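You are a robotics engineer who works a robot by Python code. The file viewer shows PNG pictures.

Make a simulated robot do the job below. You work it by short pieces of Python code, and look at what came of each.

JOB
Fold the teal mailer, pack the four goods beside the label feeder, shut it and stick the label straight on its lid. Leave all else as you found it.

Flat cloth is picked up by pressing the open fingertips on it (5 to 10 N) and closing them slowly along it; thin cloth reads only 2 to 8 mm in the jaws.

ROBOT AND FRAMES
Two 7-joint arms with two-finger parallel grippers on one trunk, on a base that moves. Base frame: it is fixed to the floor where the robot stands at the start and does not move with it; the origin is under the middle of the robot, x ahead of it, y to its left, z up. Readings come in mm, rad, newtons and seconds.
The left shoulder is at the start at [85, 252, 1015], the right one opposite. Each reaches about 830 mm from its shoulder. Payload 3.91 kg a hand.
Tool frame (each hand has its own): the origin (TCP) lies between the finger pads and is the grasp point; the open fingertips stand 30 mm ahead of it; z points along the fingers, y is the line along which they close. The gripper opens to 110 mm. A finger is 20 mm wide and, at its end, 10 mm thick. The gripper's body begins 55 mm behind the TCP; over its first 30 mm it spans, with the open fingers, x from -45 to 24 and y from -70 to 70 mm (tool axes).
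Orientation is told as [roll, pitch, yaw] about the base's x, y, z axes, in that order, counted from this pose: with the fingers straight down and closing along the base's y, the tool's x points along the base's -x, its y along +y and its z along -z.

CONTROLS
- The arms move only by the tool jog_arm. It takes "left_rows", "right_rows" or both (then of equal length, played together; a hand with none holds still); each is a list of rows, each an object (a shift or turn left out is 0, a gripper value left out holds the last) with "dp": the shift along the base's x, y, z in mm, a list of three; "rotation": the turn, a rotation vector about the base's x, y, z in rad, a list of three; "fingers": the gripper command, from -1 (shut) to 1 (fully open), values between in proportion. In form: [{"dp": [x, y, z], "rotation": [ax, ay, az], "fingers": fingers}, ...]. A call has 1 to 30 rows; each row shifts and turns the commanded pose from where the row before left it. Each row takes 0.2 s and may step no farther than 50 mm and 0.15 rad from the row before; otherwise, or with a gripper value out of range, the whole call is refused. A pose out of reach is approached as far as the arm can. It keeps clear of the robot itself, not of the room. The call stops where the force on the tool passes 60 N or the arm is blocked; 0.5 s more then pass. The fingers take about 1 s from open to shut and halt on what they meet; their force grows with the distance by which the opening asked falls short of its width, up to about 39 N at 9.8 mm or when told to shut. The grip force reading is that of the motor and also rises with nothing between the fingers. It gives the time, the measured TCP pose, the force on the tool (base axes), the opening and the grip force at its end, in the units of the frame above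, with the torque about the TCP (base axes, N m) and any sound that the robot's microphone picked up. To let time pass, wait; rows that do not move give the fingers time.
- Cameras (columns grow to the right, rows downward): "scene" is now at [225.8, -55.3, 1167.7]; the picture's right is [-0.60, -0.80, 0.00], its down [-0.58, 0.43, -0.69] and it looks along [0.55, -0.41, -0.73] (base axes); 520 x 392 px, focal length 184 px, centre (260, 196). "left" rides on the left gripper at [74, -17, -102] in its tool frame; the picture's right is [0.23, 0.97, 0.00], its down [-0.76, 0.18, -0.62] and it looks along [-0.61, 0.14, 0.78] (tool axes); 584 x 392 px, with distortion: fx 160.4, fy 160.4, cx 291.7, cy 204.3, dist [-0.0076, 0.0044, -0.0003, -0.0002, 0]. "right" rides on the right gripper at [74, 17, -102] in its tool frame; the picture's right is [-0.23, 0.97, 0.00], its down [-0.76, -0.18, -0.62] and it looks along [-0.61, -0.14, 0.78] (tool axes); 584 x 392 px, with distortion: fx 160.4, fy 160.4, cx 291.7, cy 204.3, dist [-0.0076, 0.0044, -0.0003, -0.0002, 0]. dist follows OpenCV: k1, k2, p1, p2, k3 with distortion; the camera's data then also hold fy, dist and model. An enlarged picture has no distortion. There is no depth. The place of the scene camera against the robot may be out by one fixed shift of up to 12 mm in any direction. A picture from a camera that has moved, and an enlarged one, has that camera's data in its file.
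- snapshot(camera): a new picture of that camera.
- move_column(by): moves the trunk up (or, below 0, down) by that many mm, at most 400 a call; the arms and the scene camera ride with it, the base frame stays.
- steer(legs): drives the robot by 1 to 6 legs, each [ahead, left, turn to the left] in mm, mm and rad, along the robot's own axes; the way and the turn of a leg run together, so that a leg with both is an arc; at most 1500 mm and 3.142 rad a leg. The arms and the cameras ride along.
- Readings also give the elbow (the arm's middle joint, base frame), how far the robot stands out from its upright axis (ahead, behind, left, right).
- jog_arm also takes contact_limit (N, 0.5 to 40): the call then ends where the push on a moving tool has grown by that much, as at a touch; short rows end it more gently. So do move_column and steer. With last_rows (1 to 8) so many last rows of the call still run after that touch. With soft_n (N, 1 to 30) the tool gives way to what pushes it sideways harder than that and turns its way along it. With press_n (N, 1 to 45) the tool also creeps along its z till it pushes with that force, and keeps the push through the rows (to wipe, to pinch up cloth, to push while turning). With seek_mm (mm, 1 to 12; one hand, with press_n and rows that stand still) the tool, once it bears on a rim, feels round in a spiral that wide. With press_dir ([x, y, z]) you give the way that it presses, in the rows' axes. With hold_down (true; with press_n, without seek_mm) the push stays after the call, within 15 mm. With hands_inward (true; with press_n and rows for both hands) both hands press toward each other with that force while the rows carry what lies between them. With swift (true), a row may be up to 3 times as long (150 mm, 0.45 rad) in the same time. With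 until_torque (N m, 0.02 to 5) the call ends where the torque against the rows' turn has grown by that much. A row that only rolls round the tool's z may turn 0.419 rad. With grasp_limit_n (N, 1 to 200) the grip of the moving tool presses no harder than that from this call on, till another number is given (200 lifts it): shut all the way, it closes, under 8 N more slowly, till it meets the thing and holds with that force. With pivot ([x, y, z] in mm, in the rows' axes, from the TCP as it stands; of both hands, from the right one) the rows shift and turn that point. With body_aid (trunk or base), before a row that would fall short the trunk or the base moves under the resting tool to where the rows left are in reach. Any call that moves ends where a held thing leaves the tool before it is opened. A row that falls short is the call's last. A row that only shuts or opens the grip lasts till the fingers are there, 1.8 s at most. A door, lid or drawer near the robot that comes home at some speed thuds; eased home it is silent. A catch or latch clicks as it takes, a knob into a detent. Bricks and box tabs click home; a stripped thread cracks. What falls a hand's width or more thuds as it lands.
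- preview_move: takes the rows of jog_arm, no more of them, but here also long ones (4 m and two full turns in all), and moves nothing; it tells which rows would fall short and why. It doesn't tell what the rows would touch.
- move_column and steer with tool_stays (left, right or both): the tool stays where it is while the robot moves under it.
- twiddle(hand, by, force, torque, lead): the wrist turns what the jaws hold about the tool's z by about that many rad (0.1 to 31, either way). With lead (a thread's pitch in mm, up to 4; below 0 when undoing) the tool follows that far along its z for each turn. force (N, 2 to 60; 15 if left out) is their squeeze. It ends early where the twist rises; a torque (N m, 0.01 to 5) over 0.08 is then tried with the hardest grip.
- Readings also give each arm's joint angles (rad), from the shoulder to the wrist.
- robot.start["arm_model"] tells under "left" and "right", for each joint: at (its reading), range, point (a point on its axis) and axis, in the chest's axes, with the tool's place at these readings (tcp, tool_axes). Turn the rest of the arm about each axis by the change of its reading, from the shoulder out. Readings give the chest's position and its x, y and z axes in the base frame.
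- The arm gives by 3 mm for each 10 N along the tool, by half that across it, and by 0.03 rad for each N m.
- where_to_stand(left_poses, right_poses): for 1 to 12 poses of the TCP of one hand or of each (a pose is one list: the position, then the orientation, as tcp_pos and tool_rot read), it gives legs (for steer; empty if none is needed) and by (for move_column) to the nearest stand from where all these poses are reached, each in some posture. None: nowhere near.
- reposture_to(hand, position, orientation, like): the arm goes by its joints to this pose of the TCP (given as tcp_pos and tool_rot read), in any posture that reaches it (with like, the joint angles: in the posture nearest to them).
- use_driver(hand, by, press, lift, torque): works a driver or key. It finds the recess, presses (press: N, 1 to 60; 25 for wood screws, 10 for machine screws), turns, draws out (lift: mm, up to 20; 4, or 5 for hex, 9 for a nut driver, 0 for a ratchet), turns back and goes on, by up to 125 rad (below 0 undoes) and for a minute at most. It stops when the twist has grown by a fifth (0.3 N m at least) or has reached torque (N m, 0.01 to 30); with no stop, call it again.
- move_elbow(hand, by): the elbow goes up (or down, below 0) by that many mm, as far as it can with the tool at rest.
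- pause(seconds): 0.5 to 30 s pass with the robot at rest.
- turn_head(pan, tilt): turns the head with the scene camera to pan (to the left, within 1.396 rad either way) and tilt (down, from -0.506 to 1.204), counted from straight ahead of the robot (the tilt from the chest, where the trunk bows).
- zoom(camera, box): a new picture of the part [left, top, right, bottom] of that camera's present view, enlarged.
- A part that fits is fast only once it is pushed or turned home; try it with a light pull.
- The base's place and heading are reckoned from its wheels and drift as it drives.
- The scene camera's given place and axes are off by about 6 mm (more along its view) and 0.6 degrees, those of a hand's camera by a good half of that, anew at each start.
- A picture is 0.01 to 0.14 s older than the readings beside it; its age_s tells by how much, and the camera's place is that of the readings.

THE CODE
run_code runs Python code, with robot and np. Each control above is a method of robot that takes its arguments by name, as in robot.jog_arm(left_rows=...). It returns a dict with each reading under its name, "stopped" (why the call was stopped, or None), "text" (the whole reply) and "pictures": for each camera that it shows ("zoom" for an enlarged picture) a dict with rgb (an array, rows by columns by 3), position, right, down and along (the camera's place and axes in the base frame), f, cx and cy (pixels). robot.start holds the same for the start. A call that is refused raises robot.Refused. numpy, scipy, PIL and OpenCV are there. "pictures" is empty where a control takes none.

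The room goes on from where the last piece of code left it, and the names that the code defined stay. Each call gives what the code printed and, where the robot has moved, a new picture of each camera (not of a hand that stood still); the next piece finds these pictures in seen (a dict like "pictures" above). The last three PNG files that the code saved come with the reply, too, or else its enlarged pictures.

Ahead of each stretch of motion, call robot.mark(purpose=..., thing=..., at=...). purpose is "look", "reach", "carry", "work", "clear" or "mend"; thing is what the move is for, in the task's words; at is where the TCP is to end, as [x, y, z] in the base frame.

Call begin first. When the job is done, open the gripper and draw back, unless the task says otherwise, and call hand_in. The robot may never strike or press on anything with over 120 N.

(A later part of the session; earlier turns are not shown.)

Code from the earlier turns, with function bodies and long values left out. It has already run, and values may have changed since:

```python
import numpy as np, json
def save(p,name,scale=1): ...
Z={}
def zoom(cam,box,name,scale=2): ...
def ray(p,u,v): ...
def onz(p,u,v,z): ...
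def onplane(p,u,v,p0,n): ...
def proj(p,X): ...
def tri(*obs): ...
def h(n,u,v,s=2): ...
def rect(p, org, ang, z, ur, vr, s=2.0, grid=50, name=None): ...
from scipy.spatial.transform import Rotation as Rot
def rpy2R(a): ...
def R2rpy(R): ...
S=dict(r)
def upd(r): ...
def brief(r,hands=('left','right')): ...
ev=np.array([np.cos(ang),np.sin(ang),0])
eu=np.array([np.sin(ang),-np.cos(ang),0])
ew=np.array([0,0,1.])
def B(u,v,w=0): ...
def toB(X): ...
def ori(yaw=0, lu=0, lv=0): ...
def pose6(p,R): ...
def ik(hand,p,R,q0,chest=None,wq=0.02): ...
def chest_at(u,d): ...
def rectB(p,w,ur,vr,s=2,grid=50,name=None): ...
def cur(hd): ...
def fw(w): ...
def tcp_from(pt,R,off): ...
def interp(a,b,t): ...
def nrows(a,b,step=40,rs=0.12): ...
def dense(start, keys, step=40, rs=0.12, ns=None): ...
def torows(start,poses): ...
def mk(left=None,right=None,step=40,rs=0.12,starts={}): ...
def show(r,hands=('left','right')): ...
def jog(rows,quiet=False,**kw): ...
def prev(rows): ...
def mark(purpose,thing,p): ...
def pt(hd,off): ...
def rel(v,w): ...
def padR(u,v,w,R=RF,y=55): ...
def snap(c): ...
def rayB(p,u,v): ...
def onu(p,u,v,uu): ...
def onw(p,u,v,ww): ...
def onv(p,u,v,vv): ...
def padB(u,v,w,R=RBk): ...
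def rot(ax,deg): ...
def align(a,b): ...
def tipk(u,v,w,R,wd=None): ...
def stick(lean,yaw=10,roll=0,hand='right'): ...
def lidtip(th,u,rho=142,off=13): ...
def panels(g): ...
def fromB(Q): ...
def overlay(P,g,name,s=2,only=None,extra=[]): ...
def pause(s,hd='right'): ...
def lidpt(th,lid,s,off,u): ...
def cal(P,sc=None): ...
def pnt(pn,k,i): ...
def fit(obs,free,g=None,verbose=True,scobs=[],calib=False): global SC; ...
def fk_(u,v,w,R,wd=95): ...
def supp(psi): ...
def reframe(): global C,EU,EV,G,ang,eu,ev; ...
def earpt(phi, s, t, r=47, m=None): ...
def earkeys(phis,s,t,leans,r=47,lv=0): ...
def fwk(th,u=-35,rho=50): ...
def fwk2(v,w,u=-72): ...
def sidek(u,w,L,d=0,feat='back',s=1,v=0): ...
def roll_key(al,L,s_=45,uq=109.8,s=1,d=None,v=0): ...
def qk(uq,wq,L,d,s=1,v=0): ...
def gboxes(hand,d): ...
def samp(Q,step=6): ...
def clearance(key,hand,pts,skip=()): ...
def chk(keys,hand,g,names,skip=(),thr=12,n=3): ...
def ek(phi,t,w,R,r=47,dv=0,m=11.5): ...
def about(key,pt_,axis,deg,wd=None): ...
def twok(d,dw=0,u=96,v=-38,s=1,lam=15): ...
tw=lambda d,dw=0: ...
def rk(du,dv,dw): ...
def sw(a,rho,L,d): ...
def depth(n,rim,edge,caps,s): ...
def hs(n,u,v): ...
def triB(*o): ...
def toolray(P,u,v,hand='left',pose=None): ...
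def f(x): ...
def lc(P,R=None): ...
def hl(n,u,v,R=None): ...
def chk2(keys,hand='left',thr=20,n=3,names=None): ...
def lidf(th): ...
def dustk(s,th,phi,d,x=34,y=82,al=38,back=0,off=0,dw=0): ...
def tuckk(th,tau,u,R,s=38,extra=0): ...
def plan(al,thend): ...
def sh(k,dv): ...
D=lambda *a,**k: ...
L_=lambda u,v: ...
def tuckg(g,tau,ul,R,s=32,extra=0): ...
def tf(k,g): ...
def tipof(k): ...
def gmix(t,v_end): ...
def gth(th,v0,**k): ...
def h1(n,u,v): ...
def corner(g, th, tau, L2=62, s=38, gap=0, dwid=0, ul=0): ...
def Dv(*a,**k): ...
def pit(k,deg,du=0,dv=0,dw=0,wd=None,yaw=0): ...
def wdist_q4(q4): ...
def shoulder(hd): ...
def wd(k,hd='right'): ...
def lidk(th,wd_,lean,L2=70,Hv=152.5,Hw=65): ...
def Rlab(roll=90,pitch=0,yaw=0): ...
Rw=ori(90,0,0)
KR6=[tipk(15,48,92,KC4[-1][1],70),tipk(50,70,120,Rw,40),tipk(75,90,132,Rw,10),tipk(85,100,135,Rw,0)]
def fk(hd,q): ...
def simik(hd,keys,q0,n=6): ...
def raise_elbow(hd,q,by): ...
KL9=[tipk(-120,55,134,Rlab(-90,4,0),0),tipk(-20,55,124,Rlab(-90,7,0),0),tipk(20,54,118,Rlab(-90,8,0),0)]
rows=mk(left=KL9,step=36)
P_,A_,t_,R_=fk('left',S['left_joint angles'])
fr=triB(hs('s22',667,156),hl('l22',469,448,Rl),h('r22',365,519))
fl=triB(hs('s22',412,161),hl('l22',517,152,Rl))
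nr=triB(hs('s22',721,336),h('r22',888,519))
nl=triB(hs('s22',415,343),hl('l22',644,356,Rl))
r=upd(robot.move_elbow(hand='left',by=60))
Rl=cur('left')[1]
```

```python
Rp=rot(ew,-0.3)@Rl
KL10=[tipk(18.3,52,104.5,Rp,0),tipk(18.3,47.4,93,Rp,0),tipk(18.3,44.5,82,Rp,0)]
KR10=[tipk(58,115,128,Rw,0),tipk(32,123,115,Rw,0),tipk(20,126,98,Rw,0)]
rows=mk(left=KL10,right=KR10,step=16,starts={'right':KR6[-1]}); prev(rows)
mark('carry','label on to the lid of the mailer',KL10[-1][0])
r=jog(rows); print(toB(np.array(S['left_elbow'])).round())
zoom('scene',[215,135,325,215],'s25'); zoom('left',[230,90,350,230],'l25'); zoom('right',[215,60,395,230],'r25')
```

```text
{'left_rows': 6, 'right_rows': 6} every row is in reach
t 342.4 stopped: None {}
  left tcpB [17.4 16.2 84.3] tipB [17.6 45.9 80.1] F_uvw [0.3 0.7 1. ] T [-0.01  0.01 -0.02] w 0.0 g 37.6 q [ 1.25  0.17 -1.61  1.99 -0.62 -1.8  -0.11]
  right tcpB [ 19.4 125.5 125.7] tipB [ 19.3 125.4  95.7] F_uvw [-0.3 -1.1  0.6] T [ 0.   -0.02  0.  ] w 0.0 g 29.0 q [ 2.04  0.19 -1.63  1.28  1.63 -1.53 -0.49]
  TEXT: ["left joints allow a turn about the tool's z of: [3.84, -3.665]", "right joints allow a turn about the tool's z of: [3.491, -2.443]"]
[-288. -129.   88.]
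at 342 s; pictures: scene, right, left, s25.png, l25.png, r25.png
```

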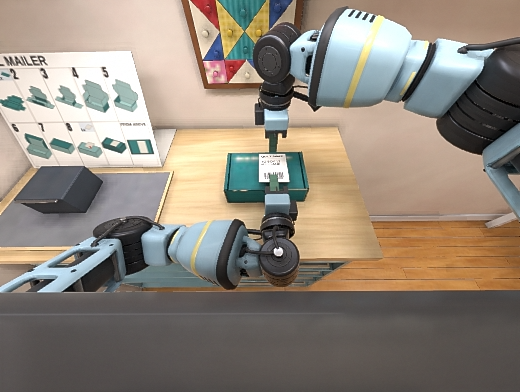

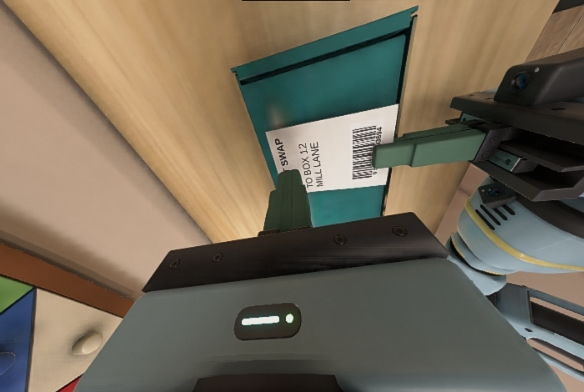

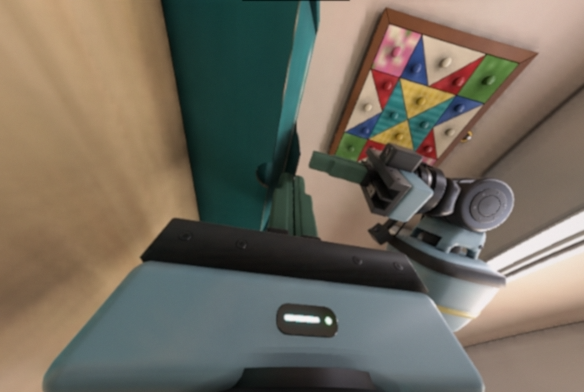

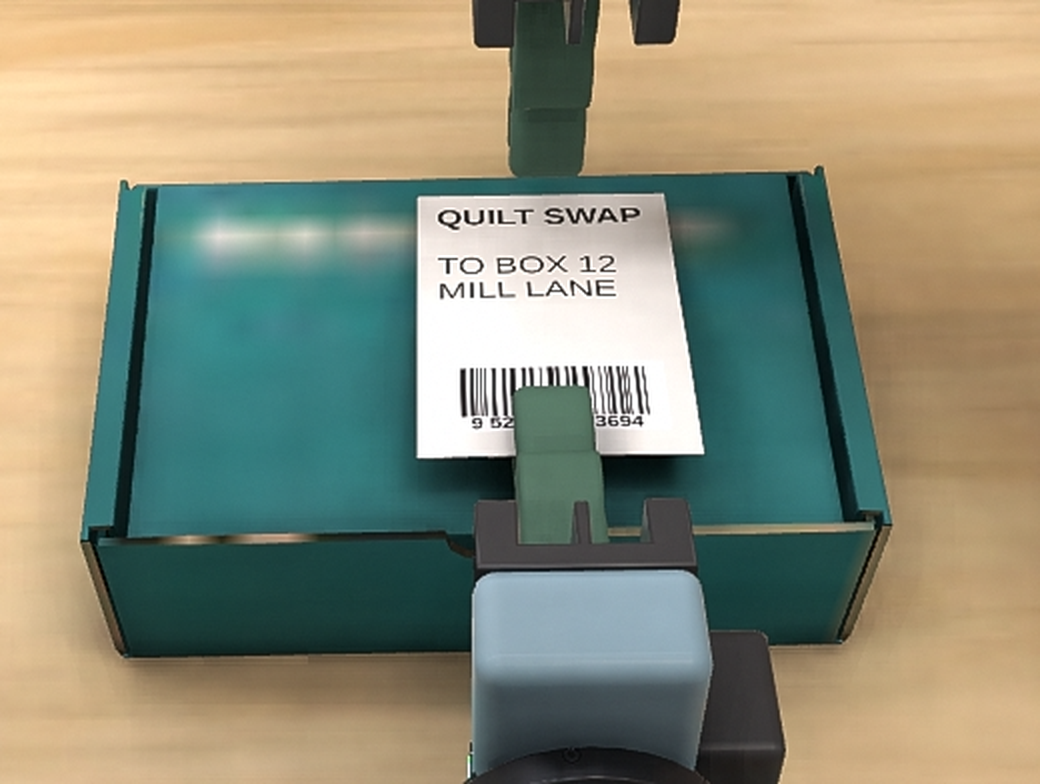

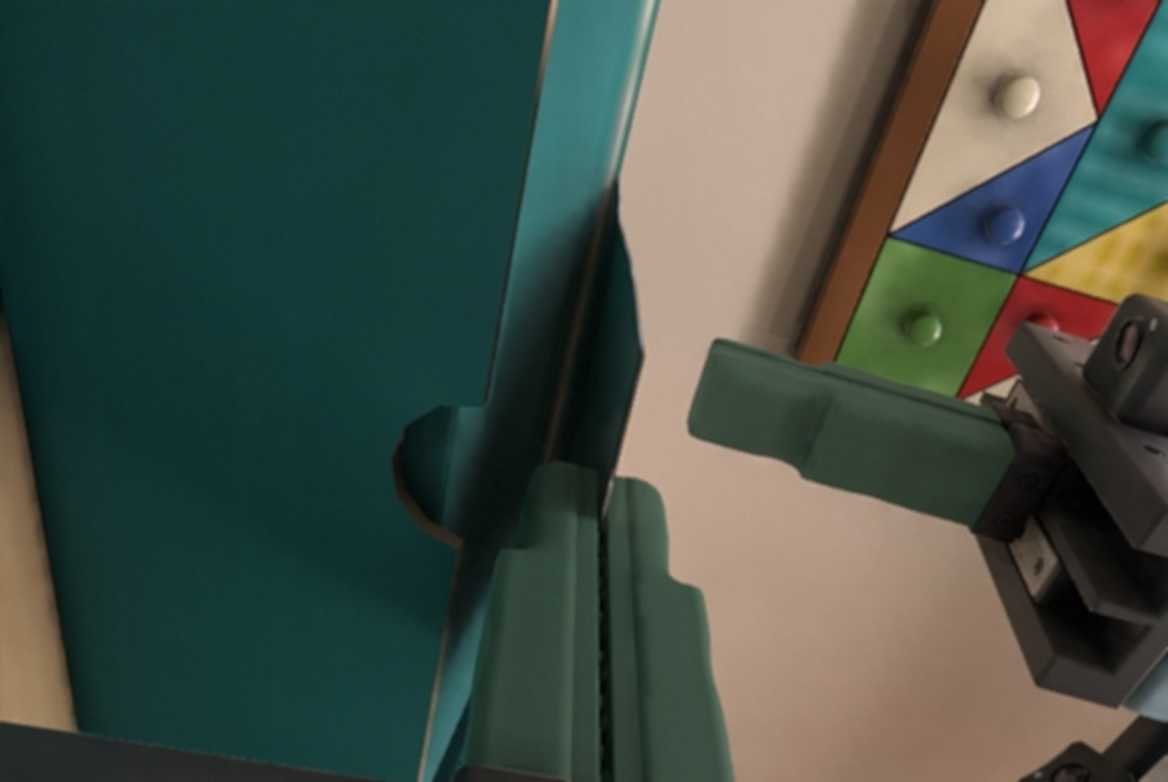

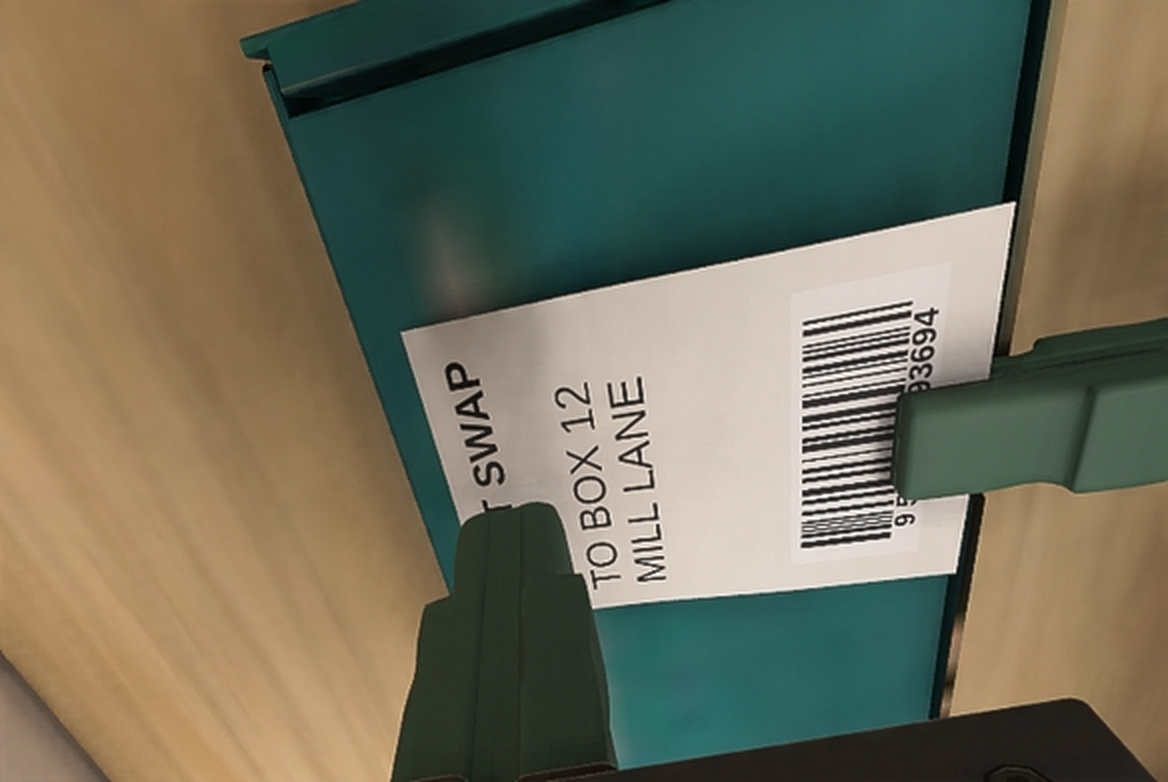

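```python
for w_,pxs in ((82.3,[(417,459),(704,454)]),(66,[(417,196),(665,193)]),(66,[(105,541),(869,526),(156,186),(787,173)])):
    Q=np.array([onw(*hs('s25',*px),w_) for px in pxs]); print(Q.round(1).tolist(),[round(float(np.degrees(np.arctan2(*(Q[i+1]-Q[i])[[1,0]]))),2) for i in range(0,len(Q),2)])
for w_,pxs in ((66,[(401,332),(459,522)]),(66,[(292,117),(447,590)]),(82.3,[(1016,202),(956,573)]),(66,[(1049,0),(940,716)])):
    Q=np.array([onw(*h('r25',*px),w_) for px in pxs])[::-1]; print('right',Q.round(1).tolist(),round(float(np.degrees(np.arctan2(*(Q[1]-Q[0])[[1,0]]))),2))
Rl=cur('left')[1]; print('hand yaw',np.degrees(np.arctan2(-Rl[:,2]@eu,Rl[:,2]@ev)).round(2))
```

```text
[[-18.2, 28.2, 82.3], [58.1, 28.0, 82.3]] [-0.15]
[[-17.7, 141.2, 66.0], [58.7, 140.3, 66.0]] [-0.67]
[[-103.1, 14.8, 66.0], [103.2, 14.9, 66.0], [-99.0, 147.9, 66.0], [97.1, 147.7, 66.0]] [0.03, -0.06]
right [[12.8, 142.9, 66.0], [57.5, 142.5, 66.0]] -0.51
right [[-5.4, 151.4, 66.0], [95.9, 149.7, 66.0]] -0.96
right [[-17.8, 31.0, 82.3], [57.3, 30.9, 82.3]] -0.08
right [[-81.8, 20.2, 66.0], [82.5, 22.1, 66.0]] 0.66
hand yaw -0.3
at 342 s; pictures: none, as the robot has not moved
```

```python
def simik2(hd,keys,q0,n=4,lim=-1.8):
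    q=np.array(q0,float)
    for a,b in zip(keys[:-1],keys[1:]):
        for t in np.arange(1,n+1)/n:
            p,R=interp(a,b,t)
            for it in range(60):
                P,A,tc,Rc=fk(hd,q); e=np.r_[(p-tc)/300,Rot.from_matrix(R@Rc.T).as_rotvec()]
                J=np.r_[np.cross(A,tc-P).T/300,A.T]; q=q+np.linalg.pinv(J)@e
                if q[5]<lim:
                    nn=np.linalg.svd(J)[2][-1]; q=q+nn*np.clip((lim-q[5])/nn[5],-0.02,0.02)
            ax=A[3]@np.c_[eu,ev,ew]; c=toB(P[3]); ax=ax*-np.sign(ax[2]); dn=np.array([0,0,-1.]); rr=dn-ax*(dn@ax); low=c+55*ax+52*rr/np.linalg.norm(rr)
        print(tipof(b),'elbow',c.round(),'lowest',low.round(),'q',q.round(2))
kL_=KL10[-1]
def bk(k,b): return (k[0]-b*k[1][:,2],k[1],k[2])
KL11=[pit(bk(kL_,11),0,yaw=-4,wd=6),pit(bk(kL_,24),0,yaw=-9,wd=6),pit(bk(kL_,45),5,du=-12,dw=22,yaw=-20,wd=15),pit(bk(kL_,60),18,du=-70,dw=75,yaw=-30,wd=40)]
simik2('left',[kL_,kL_]+KL11,S['left_joint angles']); print([wd(k,'left') for k in KL11])
mark('work','label: press its far end on the lid',tipk(20,128,66,Rw)[0])
r=jog(mk(right=[tipk(20,128,76,Rw,0)],step=22,starts={'right':KR10[-1]}),quiet=True)
r=jog({'right_rows':[{'dp':[0,0,-2.5]} for i in range(7)]},contact_limit=6)
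zoom('scene',[215,135,325,215],'s26')
```

```text
[18.3 44.5 82. ] elbow [-286. -131.   83.] lowest [-286. -131.    8.] q [ 1.23  0.16 -1.59  1.99 -0.64 -1.8  -0.13]
[18.3 33.6 83.5] elbow [-300. -131.   85.] lowest [-300. -131.    9.] q [ 1.24  0.2  -1.62  2.06 -0.64 -1.76 -0.14]
[18.3 20.7 85.3] elbow [-317. -131.   88.] lowest [-317. -132.   12.] q [ 1.25  0.26 -1.64  2.13 -0.63 -1.71 -0.14]
[ 6.300e+00 -1.000e-01  1.103e+02] elbow [-362. -124.  112.] lowest [-362. -120.   36.] q [ 1.31  0.4  -1.61  2.35 -0.44 -1.6  -0.22]
[-51.7 -14.9 165.4] elbow [-442. -121.  185.] lowest [-454.  -97.  114.] q [ 1.49  0.66 -1.36  2.62  0.21 -1.51 -0.34]
[382, 363, 302, 224]
t 345.1 stopped: stopped in row 7 (right hand): the force on the tool changed by as much as was asked; the commanded pose now lies on the row's line, as far along as the tool got {}
  right tcpB [ 19.3 129.9  95.1] tipB [ 19.2 129.8  65.1] F_uvw [-0.3 -0.2  0.3] T [0.02 0.   0.  ] w 0.0 g 29.0 q [ 1.98  0.18 -1.65  1.26  1.59 -1.49 -0.51]
  TEXT: ["right joints allow a turn about the tool's z of: [3.491, -2.443]", "stopped in row 7 (right hand): the force on the tool changed by as much as was asked; the commanded pose now lies on the row's line, as far along as the tool got"]
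at 345 s; pictures: scene, right, s26.png
```

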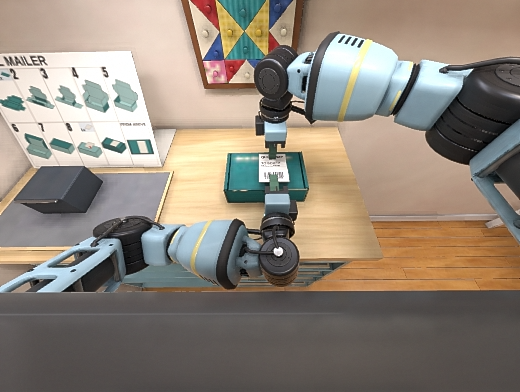

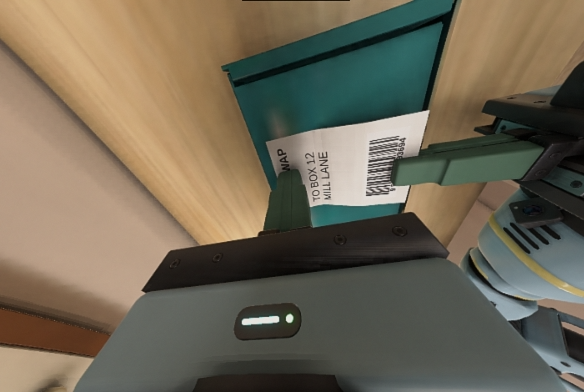

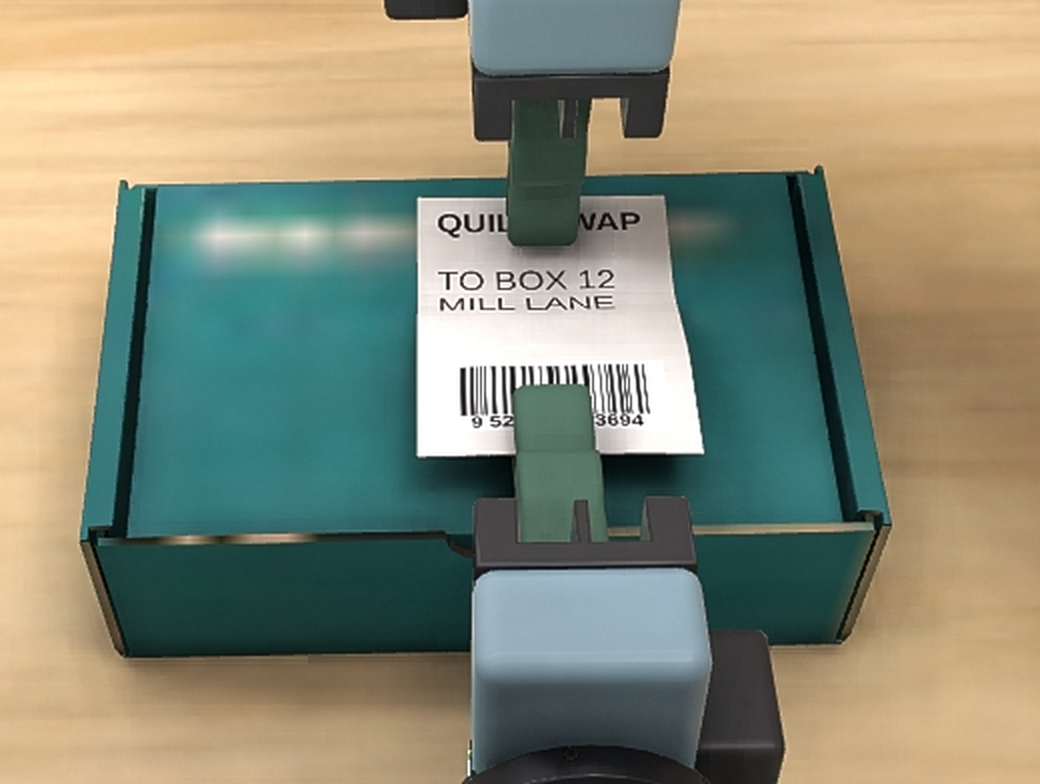

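```python
r=jog({'right_rows':[{'dp':[0,0,0]} for i in range(4)]},press_n=7,hold_down=True)
mark('clear','label',KL11[2][0])
r=jog({'left_rows':[{'fingers':fw(6)}]},quiet=True)
rows=mk(left=KL11[:2],step=8,starts={'left':(kL_[0],kL_[1],6)})
r=jog(rows); print(toB(np.array(S['left_elbow'])).round())
zoom('scene',[215,135,325,215],'s27'); zoom('left',[230,90,350,230],'l27'); zoom('right',[215,60,440,240],'r27')
```

```text
t 346.1 stopped: None {}
  right tcpB [ 19.5 129.7  94.9] tipB [ 19.3 129.7  64.9] F_uvw [-1.7 -0.2  5.7] T [0.04 0.01 0.  ] w 0.0 g 29.4 q [ 1.98  0.19 -1.64  1.26  1.59 -1.49 -0.51]
  TEXT: ['left_mean force: [0.76, -0.42, -0.21]', 'right_mean force: [0.36, 1.27, 6.14]', 'right_still pressing with: 7', "right joints allow a turn about the tool's z of: [3.491, -2.443]"]
t 348.5 stopped: None {}
  left tcpB [14.5 -5.1 86.8] tipB [19.1 24.2 82.6] F_uvw [ 0.2  0.  -0.4] T [-0.    0.02 -0.05] w 5.8 g 0.0 q [ 1.26  0.26 -1.66  2.12 -0.62 -1.71 -0.12]
  TEXT: ['right_still pressing with: 7', "left joints allow a turn about the tool's z of: [3.491, -3.84]"]
[-317. -128.   89.]
at 349 s; pictures: scene, left, s27.png, l27.png, r27.png
```

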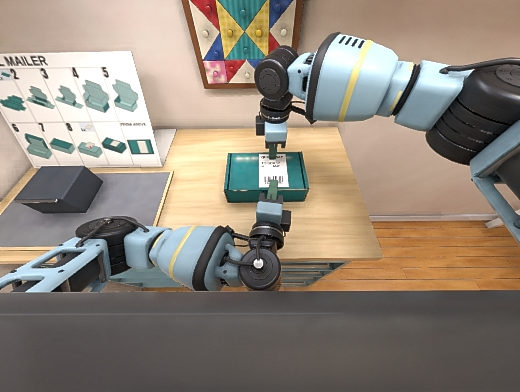

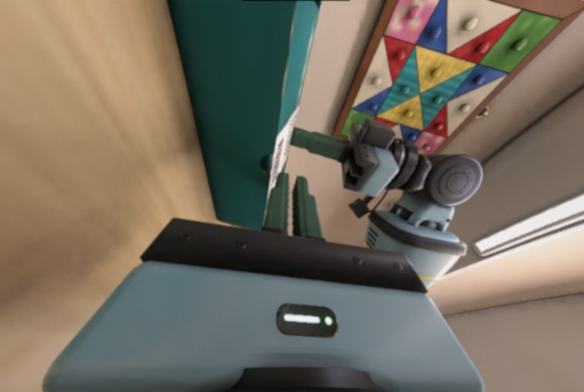

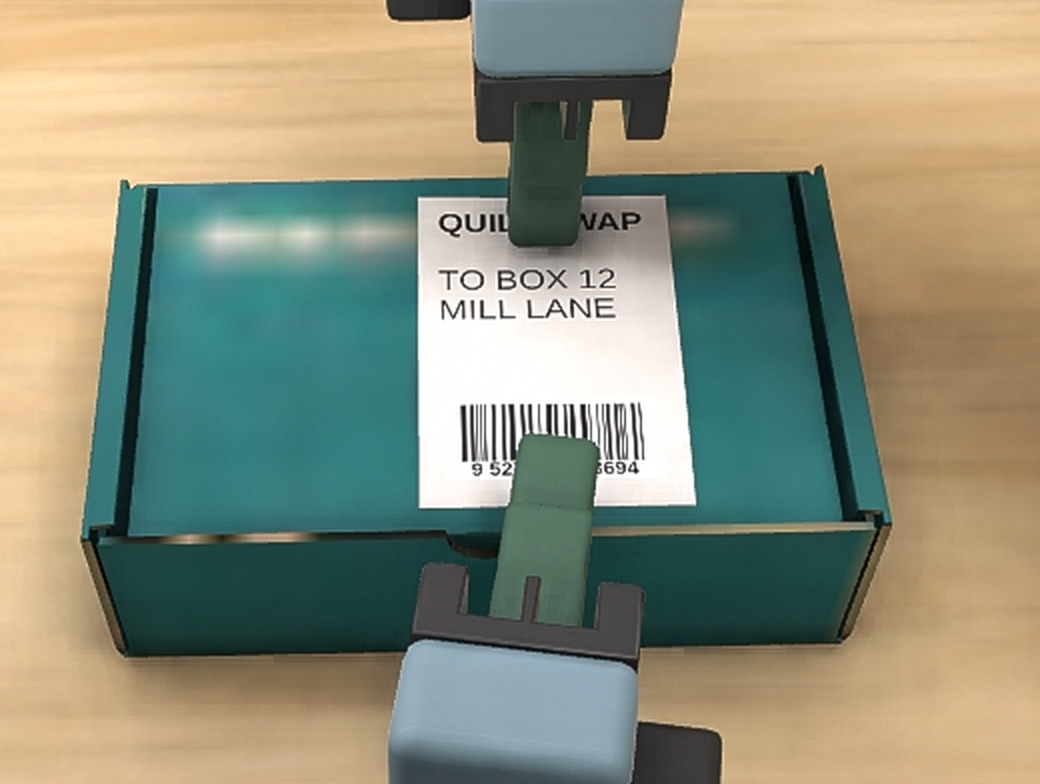

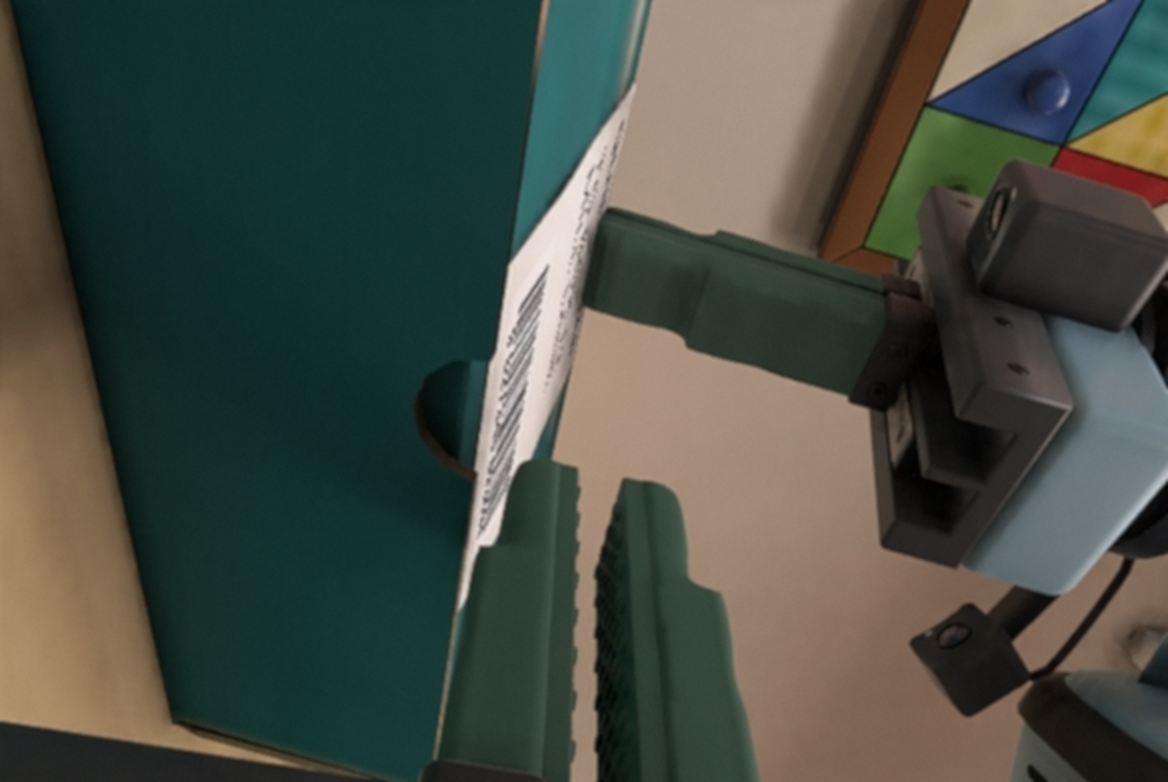

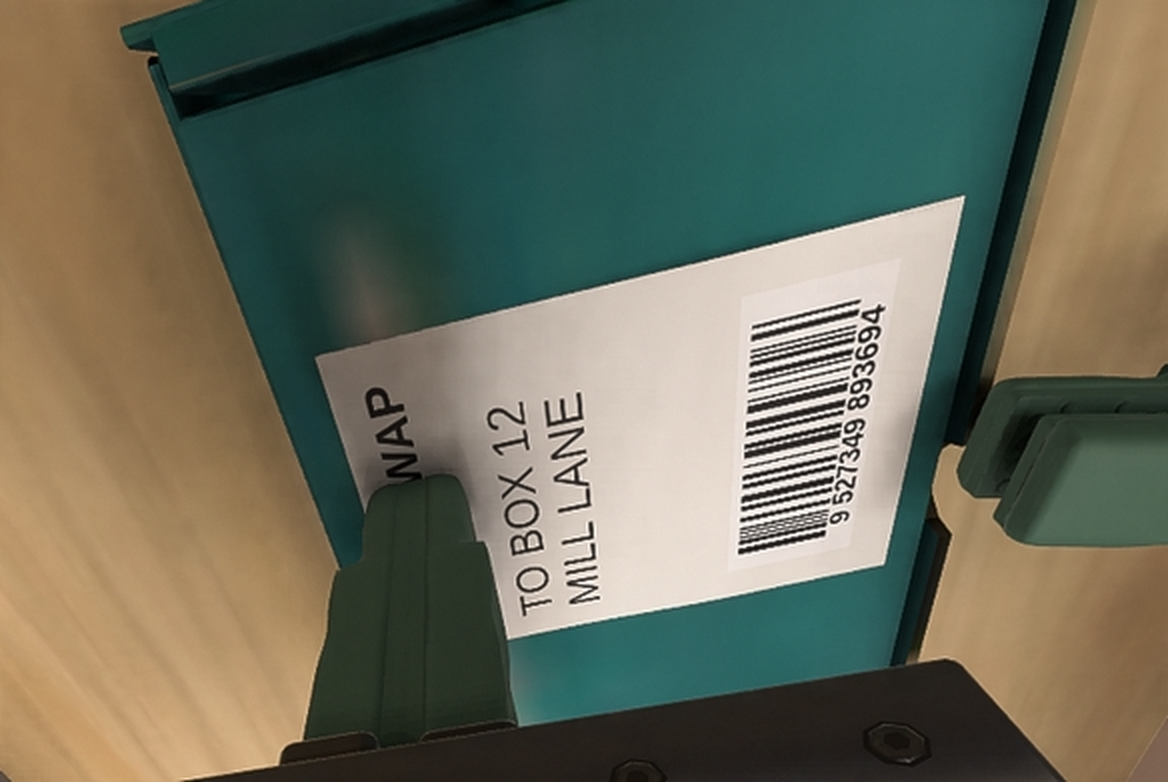

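```python
r=jog(mk(left=[KL11[2]],step=25,starts={'left':KL11[1]})); print(toB(np.array(S['left_elbow'])).round())
mark('work','label: press it on the lid',tipk(20,79,64,Rw)[0])
r=jog({'right_rows':[{'dp':[0,0,0]} for i in range(3)]},press_n=11)
def dpB(du,dv,dw): return [float(x) for x in du*eu+dv*ev+dw*ew]
r=jog({'right_rows':[{'dp':dpB(0,0,9)},{'dp':dpB(0,-25,3)},{'dp':dpB(0,-24,-2)},{'dp':dpB(0,-2,-5.5)}]})
r=jog({'right_rows':[{'dp':[0,0,0]} for i in range(7)]},press_n=11)
zoom('scene',[215,135,325,215],'s28')
```

```text
t 349.7 stopped: None {}
  left tcpB [ -3.3 -27.  115.7] tipB [  6.7   0.5 109. ] F_uvw [ 0.3 -0.  -0.4] T [-0.03 -0.02  0.01] w 15.0 g 0.0 q [ 1.33  0.39 -1.63  2.34 -0.44 -1.61 -0.19]
  TEXT: ['right_still pressing with: 7', "left joints allow a turn about the tool's z of: [3.491, -3.316]"]
[-361. -120.  116.]
t 350.5 stopped: None {}
  right tcpB [ 19.7 129.8  94.8] tipB [ 19.5 129.8  64.8] F_uvw [-0.3 -0.3 12.1] T [ 0.03 -0.02 -0.01] w 0.0 g 29.4 q [ 1.98  0.19 -1.64  1.26  1.58 -1.49 -0.51]
  TEXT: ['left_mean force: [-0.18, 0.05, 0.04]', 'right_mean force: [0.01, 0.68, 9.27]', "right joints allow a turn about the tool's z of: [3.491, -2.443]"]
t 351.8 stopped: None {}
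  right tcpB [19.5 77.6 94.9] tipB [19.4 77.5 64.9] F_uvw [ 0.3 -0.5 -0.8] T [ 0.01  0.03 -0.04] w 0.0 g 29.7 q [ 1.97  0.27 -1.63  1.52  1.56 -1.5  -0.33]
  TEXT: ["right joints allow a turn about the tool's z of: [3.316, -2.618]"]
t 353.3 stopped: None {}
  right tcpB [20.5 77.2 92.1] tipB [20.5 77.3 62.1] F_uvw [ 1.7 -1.4 11.3] T [ 0.04 -0.08 -0.01] w 0.0 g 29.2 q [ 1.97  0.26 -1.63  1.52  1.56 -1.5  -0.33]
  TEXT: ['left_mean force: [0.0, 0.1, -0.04]', 'right_mean force: [-1.02, -1.22, 10.08]', "right joints allow a turn about the tool's z of: [3.316, -2.618]"]
at 353 s; pictures: scene, right, left, s28.png
```

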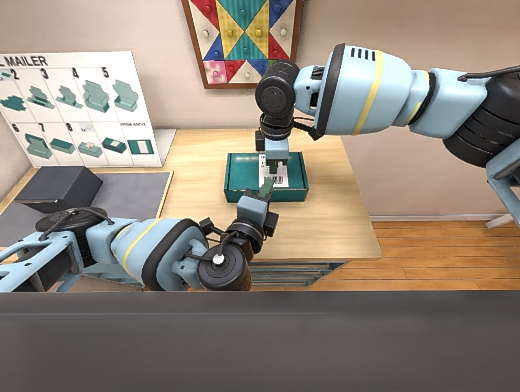

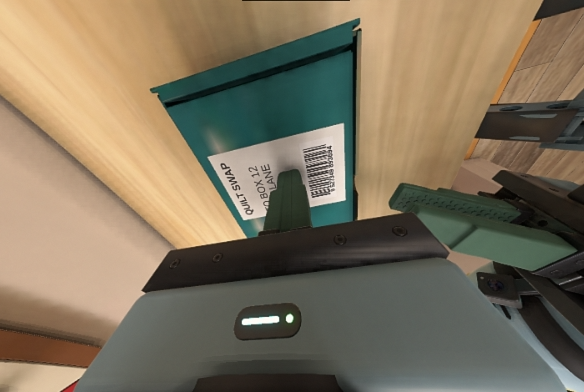

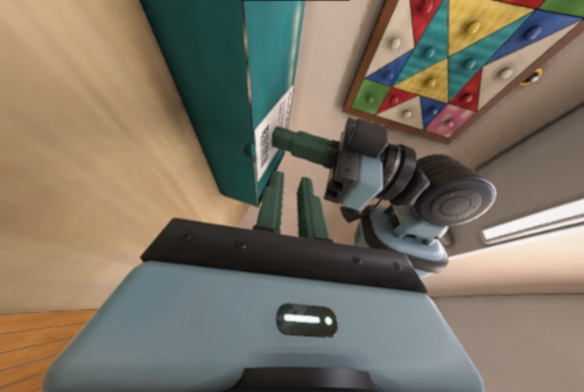

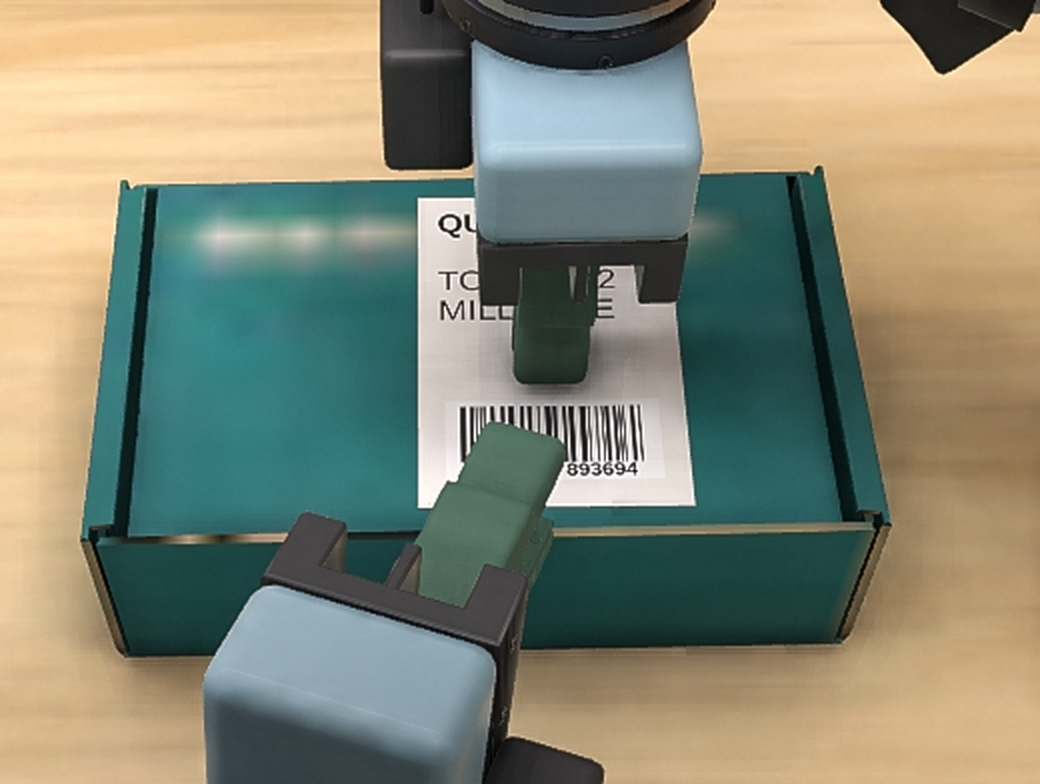

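```python
rows={'right_rows':[{'dp':dpB(0,0,9)},{'dp':dpB(0,-17,2)},{'dp':dpB(-0.5,-16,-2)},{'dp':dpB(0,-1,-6)}]}
t=robot.preview_move(**rows)['text']; print(t)
if 'every row' in t:
    mark('work','label: press its front end on the lid',tipk(20,43,61,Rw)[0])
    r=jog(rows)
    r=jog({'right_rows':[{'dp':[0,0,0]} for i in range(7)]},press_n=11)
    zoom('scene',[215,135,325,215],'s29')
```

```text
every row is in reach
t 354.4 stopped: None {}
  right tcpB [19.6 44.2 91.3] tipB [19.5 44.3 61.3] F_uvw [-0.3  0.8  2.4] T [ 0.04 -0.    0.03] w 0.0 g 29.0 q [ 1.96  0.3  -1.63  1.66  1.54 -1.5  -0.22]
  TEXT: ["right joints allow a turn about the tool's z of: [3.142, -2.793]"]
t 355.9 stopped: None {}
  right tcpB [19.5 44.2 91.2] tipB [19.5 44.3 61.2] F_uvw [ 1.5 -0.1 10.6] T [ 0.02 -0.06  0.  ] w 0.0 g 29.7 q [ 1.96  0.3  -1.63  1.66  1.54 -1.51 -0.22]
  TEXT: ['left_mean force: [-0.2, -0.17, -0.1]', 'right_mean force: [-0.76, -0.97, 9.85]', "right joints allow a turn about the tool's z of: [3.142, -2.793]"]
at 356 s; pictures: scene, right, s29.png
```

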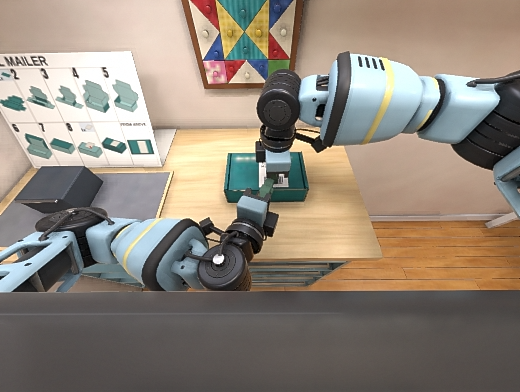

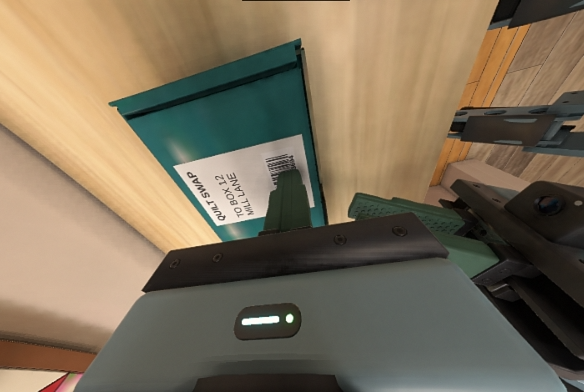

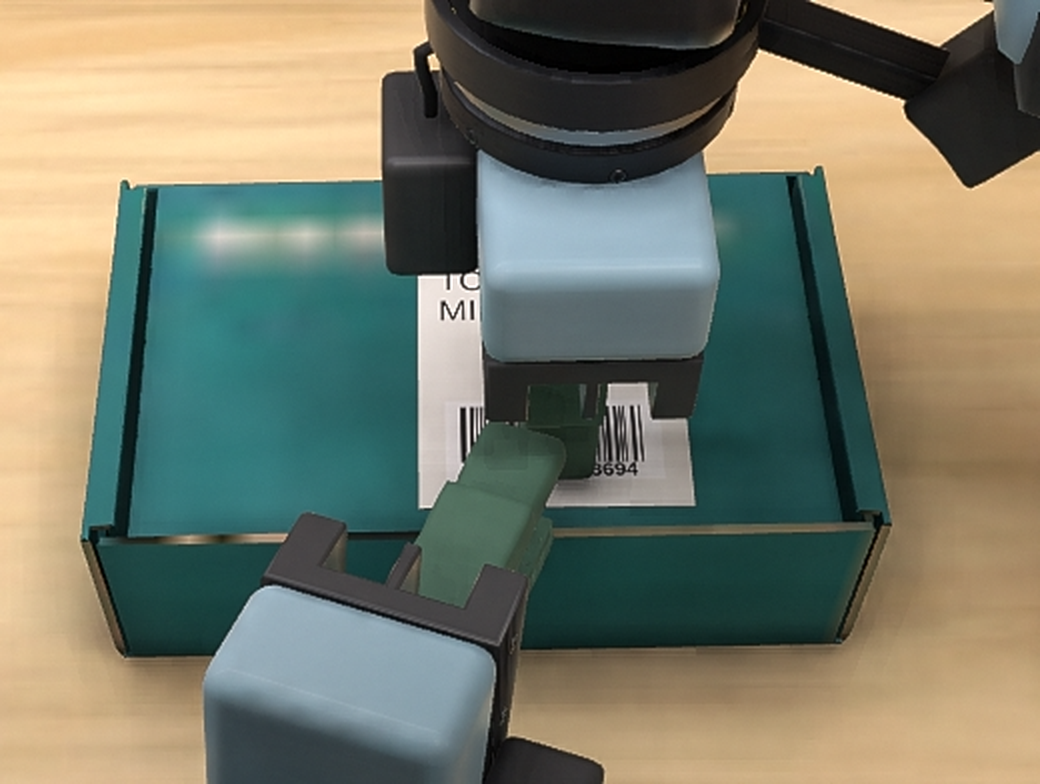

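```python
KLz=[tipk(-12,2,122,Rlab(-90,20,-18),25),tipk(-35,10,140,Rlab(-90,34,-15),50),tipk(-95,15,172,Rlab(-90,55,-10),85),tipk(-175,5,200,Rlab(-90,72,-5),110)]
KRz=[tipk(30,55,100,Rw,10),tipk(75,55,140,Rw,45),tipk(135,35,180,Rw,85),tipk(190,5,205,Rw,110)]
print([wd(k,'left') for k in KLz],[wd(k) for k in KRz]); simik2('left',[KL11[2]]+KLz,S['left_joint angles'])
rows=mk(left=KLz,right=KRz,step=40,rs=0.13,starts={'left':KL11[2]}); prev(rows)
```

```text
[285, 281, 305, 335] [480, 465, 434, 401]
[-12.   2. 122.] elbow [-366. -114.  128.] lowest [-367. -103.   53.] q [ 1.36  0.4  -1.53  2.41 -0.23 -1.7  -0.25]
[-35.  10. 140.] elbow [-372.  -75.  208.] lowest [-380.  -44.  139.] q [ 1.64  0.42 -1.48  2.43  0.32 -1.8  -0.1 ]
[-95.  15. 172.] elbow [-414.  -76.  273.] lowest [-450.  -76.  207.] q [ 1.82  0.55 -1.26  2.34  0.99 -1.8  -0.12]
[-175.    5.  200.] elbow [-471. -110.  316.] lowest [-495. -129.  246.] q [ 1.95  0.76 -1.2   2.23  1.45 -1.8  -0.23]
{'left_rows': 10, 'right_rows': 10} every row is in reach
at 356 s; pictures: scene
```

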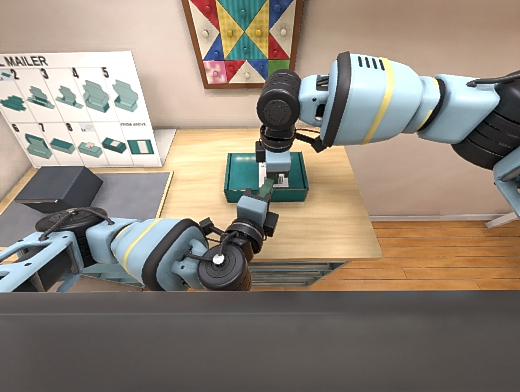

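```python
KRz[0]=tipk(23,47,100,Rw,0)
rows=mk(left=KLz,right=KRz,step=40,rs=0.13,starts={'left':KL11[2]})
mark('clear','mailer',KRz[-1][0])
r=jog(rows)
zoom('scene',[215,135,325,215],'s30'); zoom('right',[200,60,420,240],'r30'); zoom('left',[180,60,400,240],'l30')
```

```text
t 358.1 stopped: None {}
  left tcpB [-175.9   -4.4  227.3] tipB [-174.9    4.8  198.8] F_uvw [-0.4  0.6 -1.1] T [-0.01 -0.04 -0.02] w 110.0 g 0.1 q [ 1.85  0.73 -1.08  2.24  1.42 -1.88 -0.24]
  right tcpB [189.7   3.6 231.8] tipB [189.7   3.5 201.8] F_uvw [ 0.2 -0.4  0.3] T [0.03 0.01 0.  ] w 109.9 g 0.1 q [ 2.17  0.81 -1.45  1.99  1.79 -1.75 -0.36]
  TEXT: ["left joints allow a turn about the tool's z of: [2.793, -3.142]", "right joints allow a turn about the tool's z of: [3.665, -2.618]"]
at 358 s; pictures: scene, right, left, s30.png, r30.png, l30.png
```

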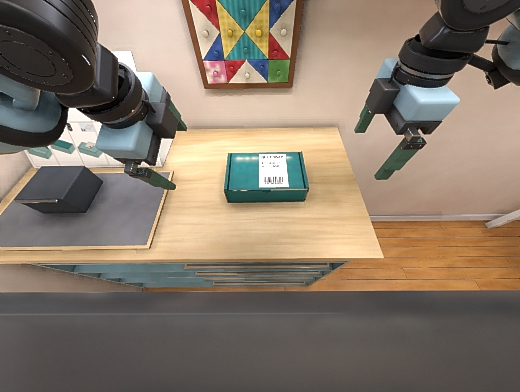

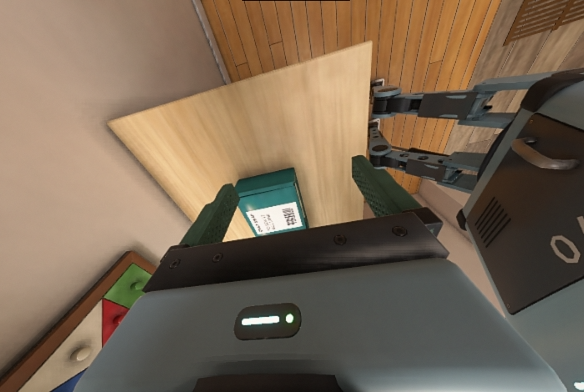

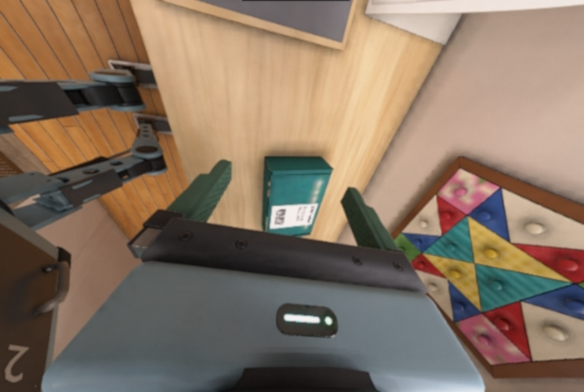

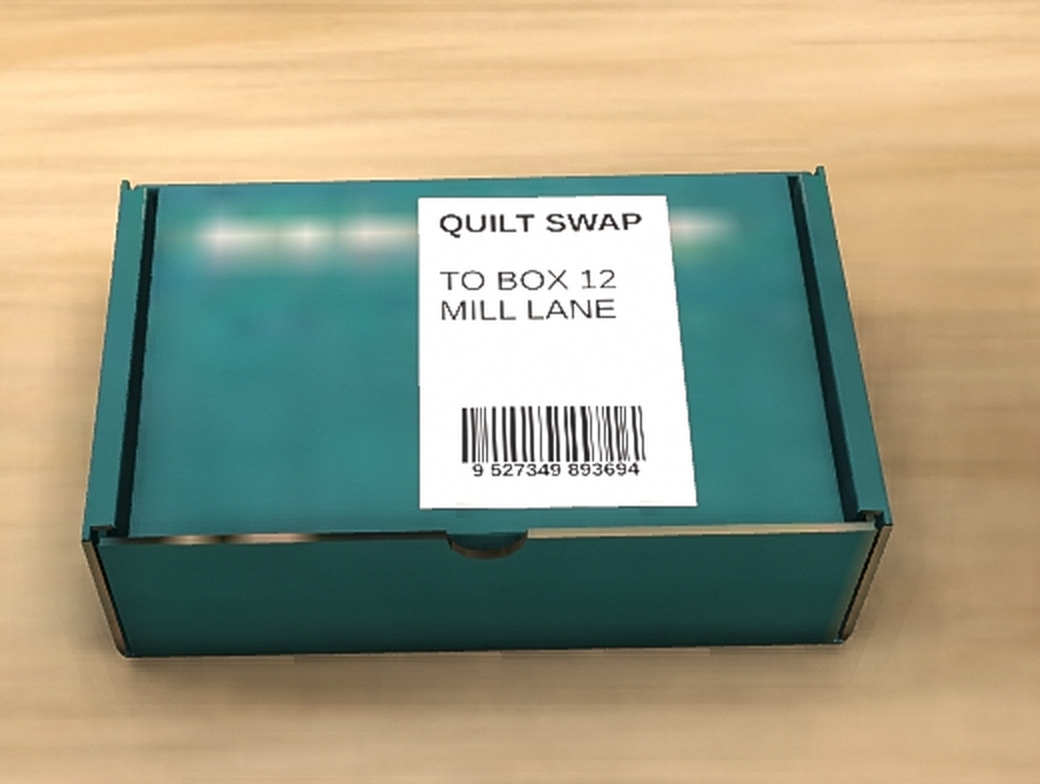

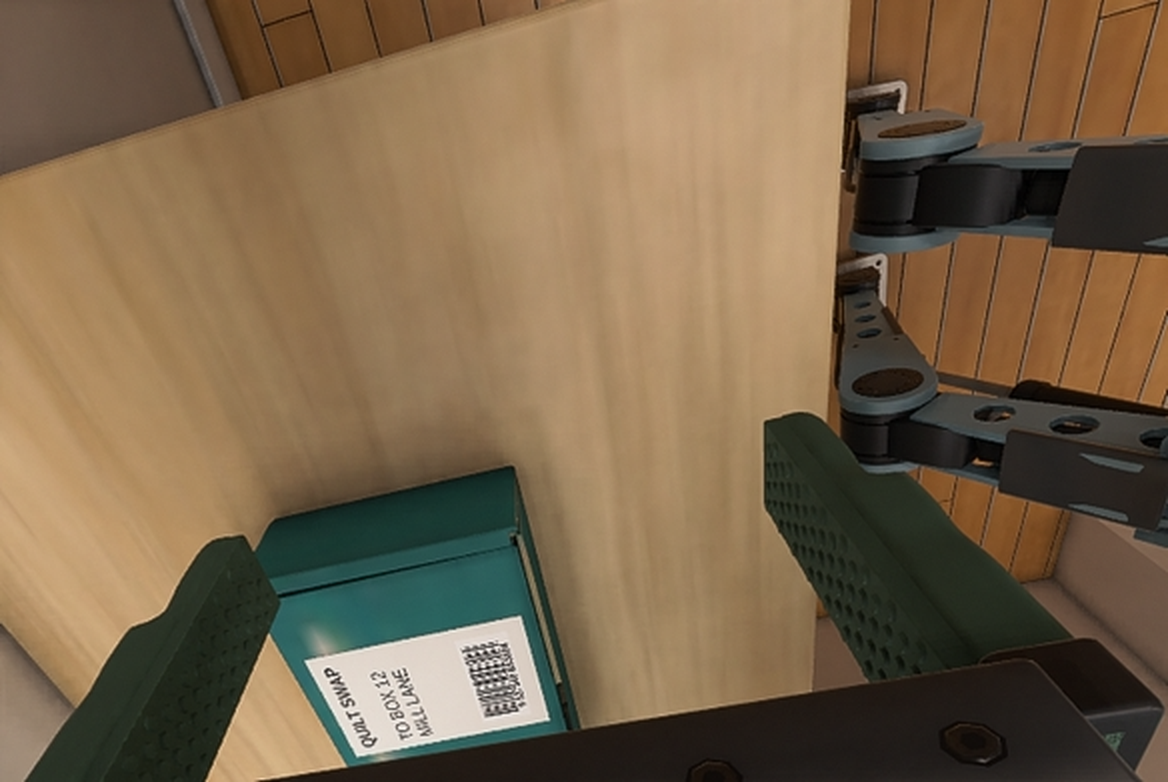

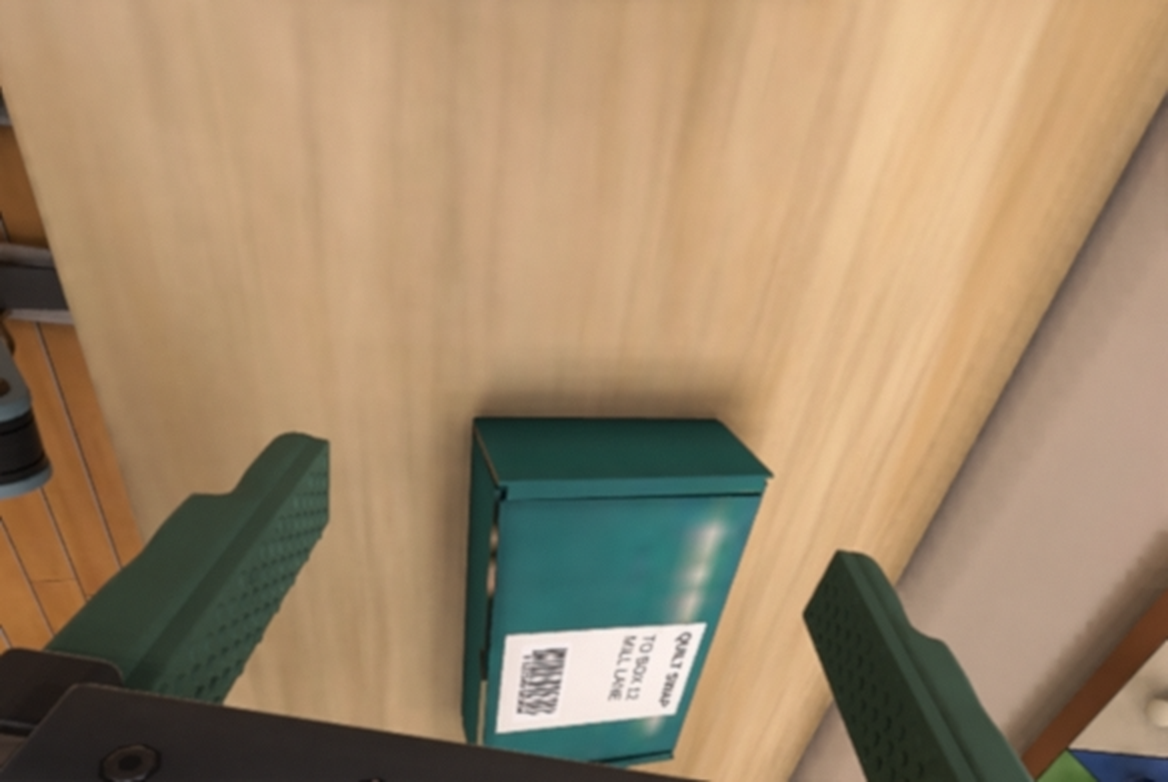

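```python
r=upd(robot.pause(seconds=3))
z=zoom('scene',[215,135,325,215],'s31')
print('change',np.abs(Z['s31']['rgb'].astype(float)-Z['s30']['rgb']).mean().round(2))
Q=np.array([onw(*hs('s31',*px),w_) for px,w_ in (((420,508),60.5),((696,506),60.5),((667,196),65.3),((419,198),65.3))]); print(Q.round(1))
print('label sides vs v',[round(float(np.degrees(np.arctan2(-d[0],d[1]))),2) for d in (Q[3]-Q[0],Q[2]-Q[1])],'ends vs u',[round(float(np.degrees(np.arctan2(d[1],d[0]))),2) for d in (Q[1]-Q[0],Q[2]-Q[3])])
Qb=np.array([onw(*hs('s31',*px),66) for px in [(106,541),(869,526),(158,186),(788,173)]]); print([round(float(np.degrees(np.arctan2(*(Qb[i+1]-Qb[i])[[1,0]]))),2) for i in (0,2)])
zoom('scene',[0,120,200,270],'s32')
```

```text
change 2.28
[[-17.8  27.5  60.5]
 [ 58.4  26.4  60.5]
 [ 59.4 139.7  65.3]
 [-17.1 141.   65.3]]
label sides vs v [-0.35, -0.51] ends vs u [-0.83, -0.97]
[0.03, -0.06]
at 361 s; pictures: scene, s31.png, s32.png
```

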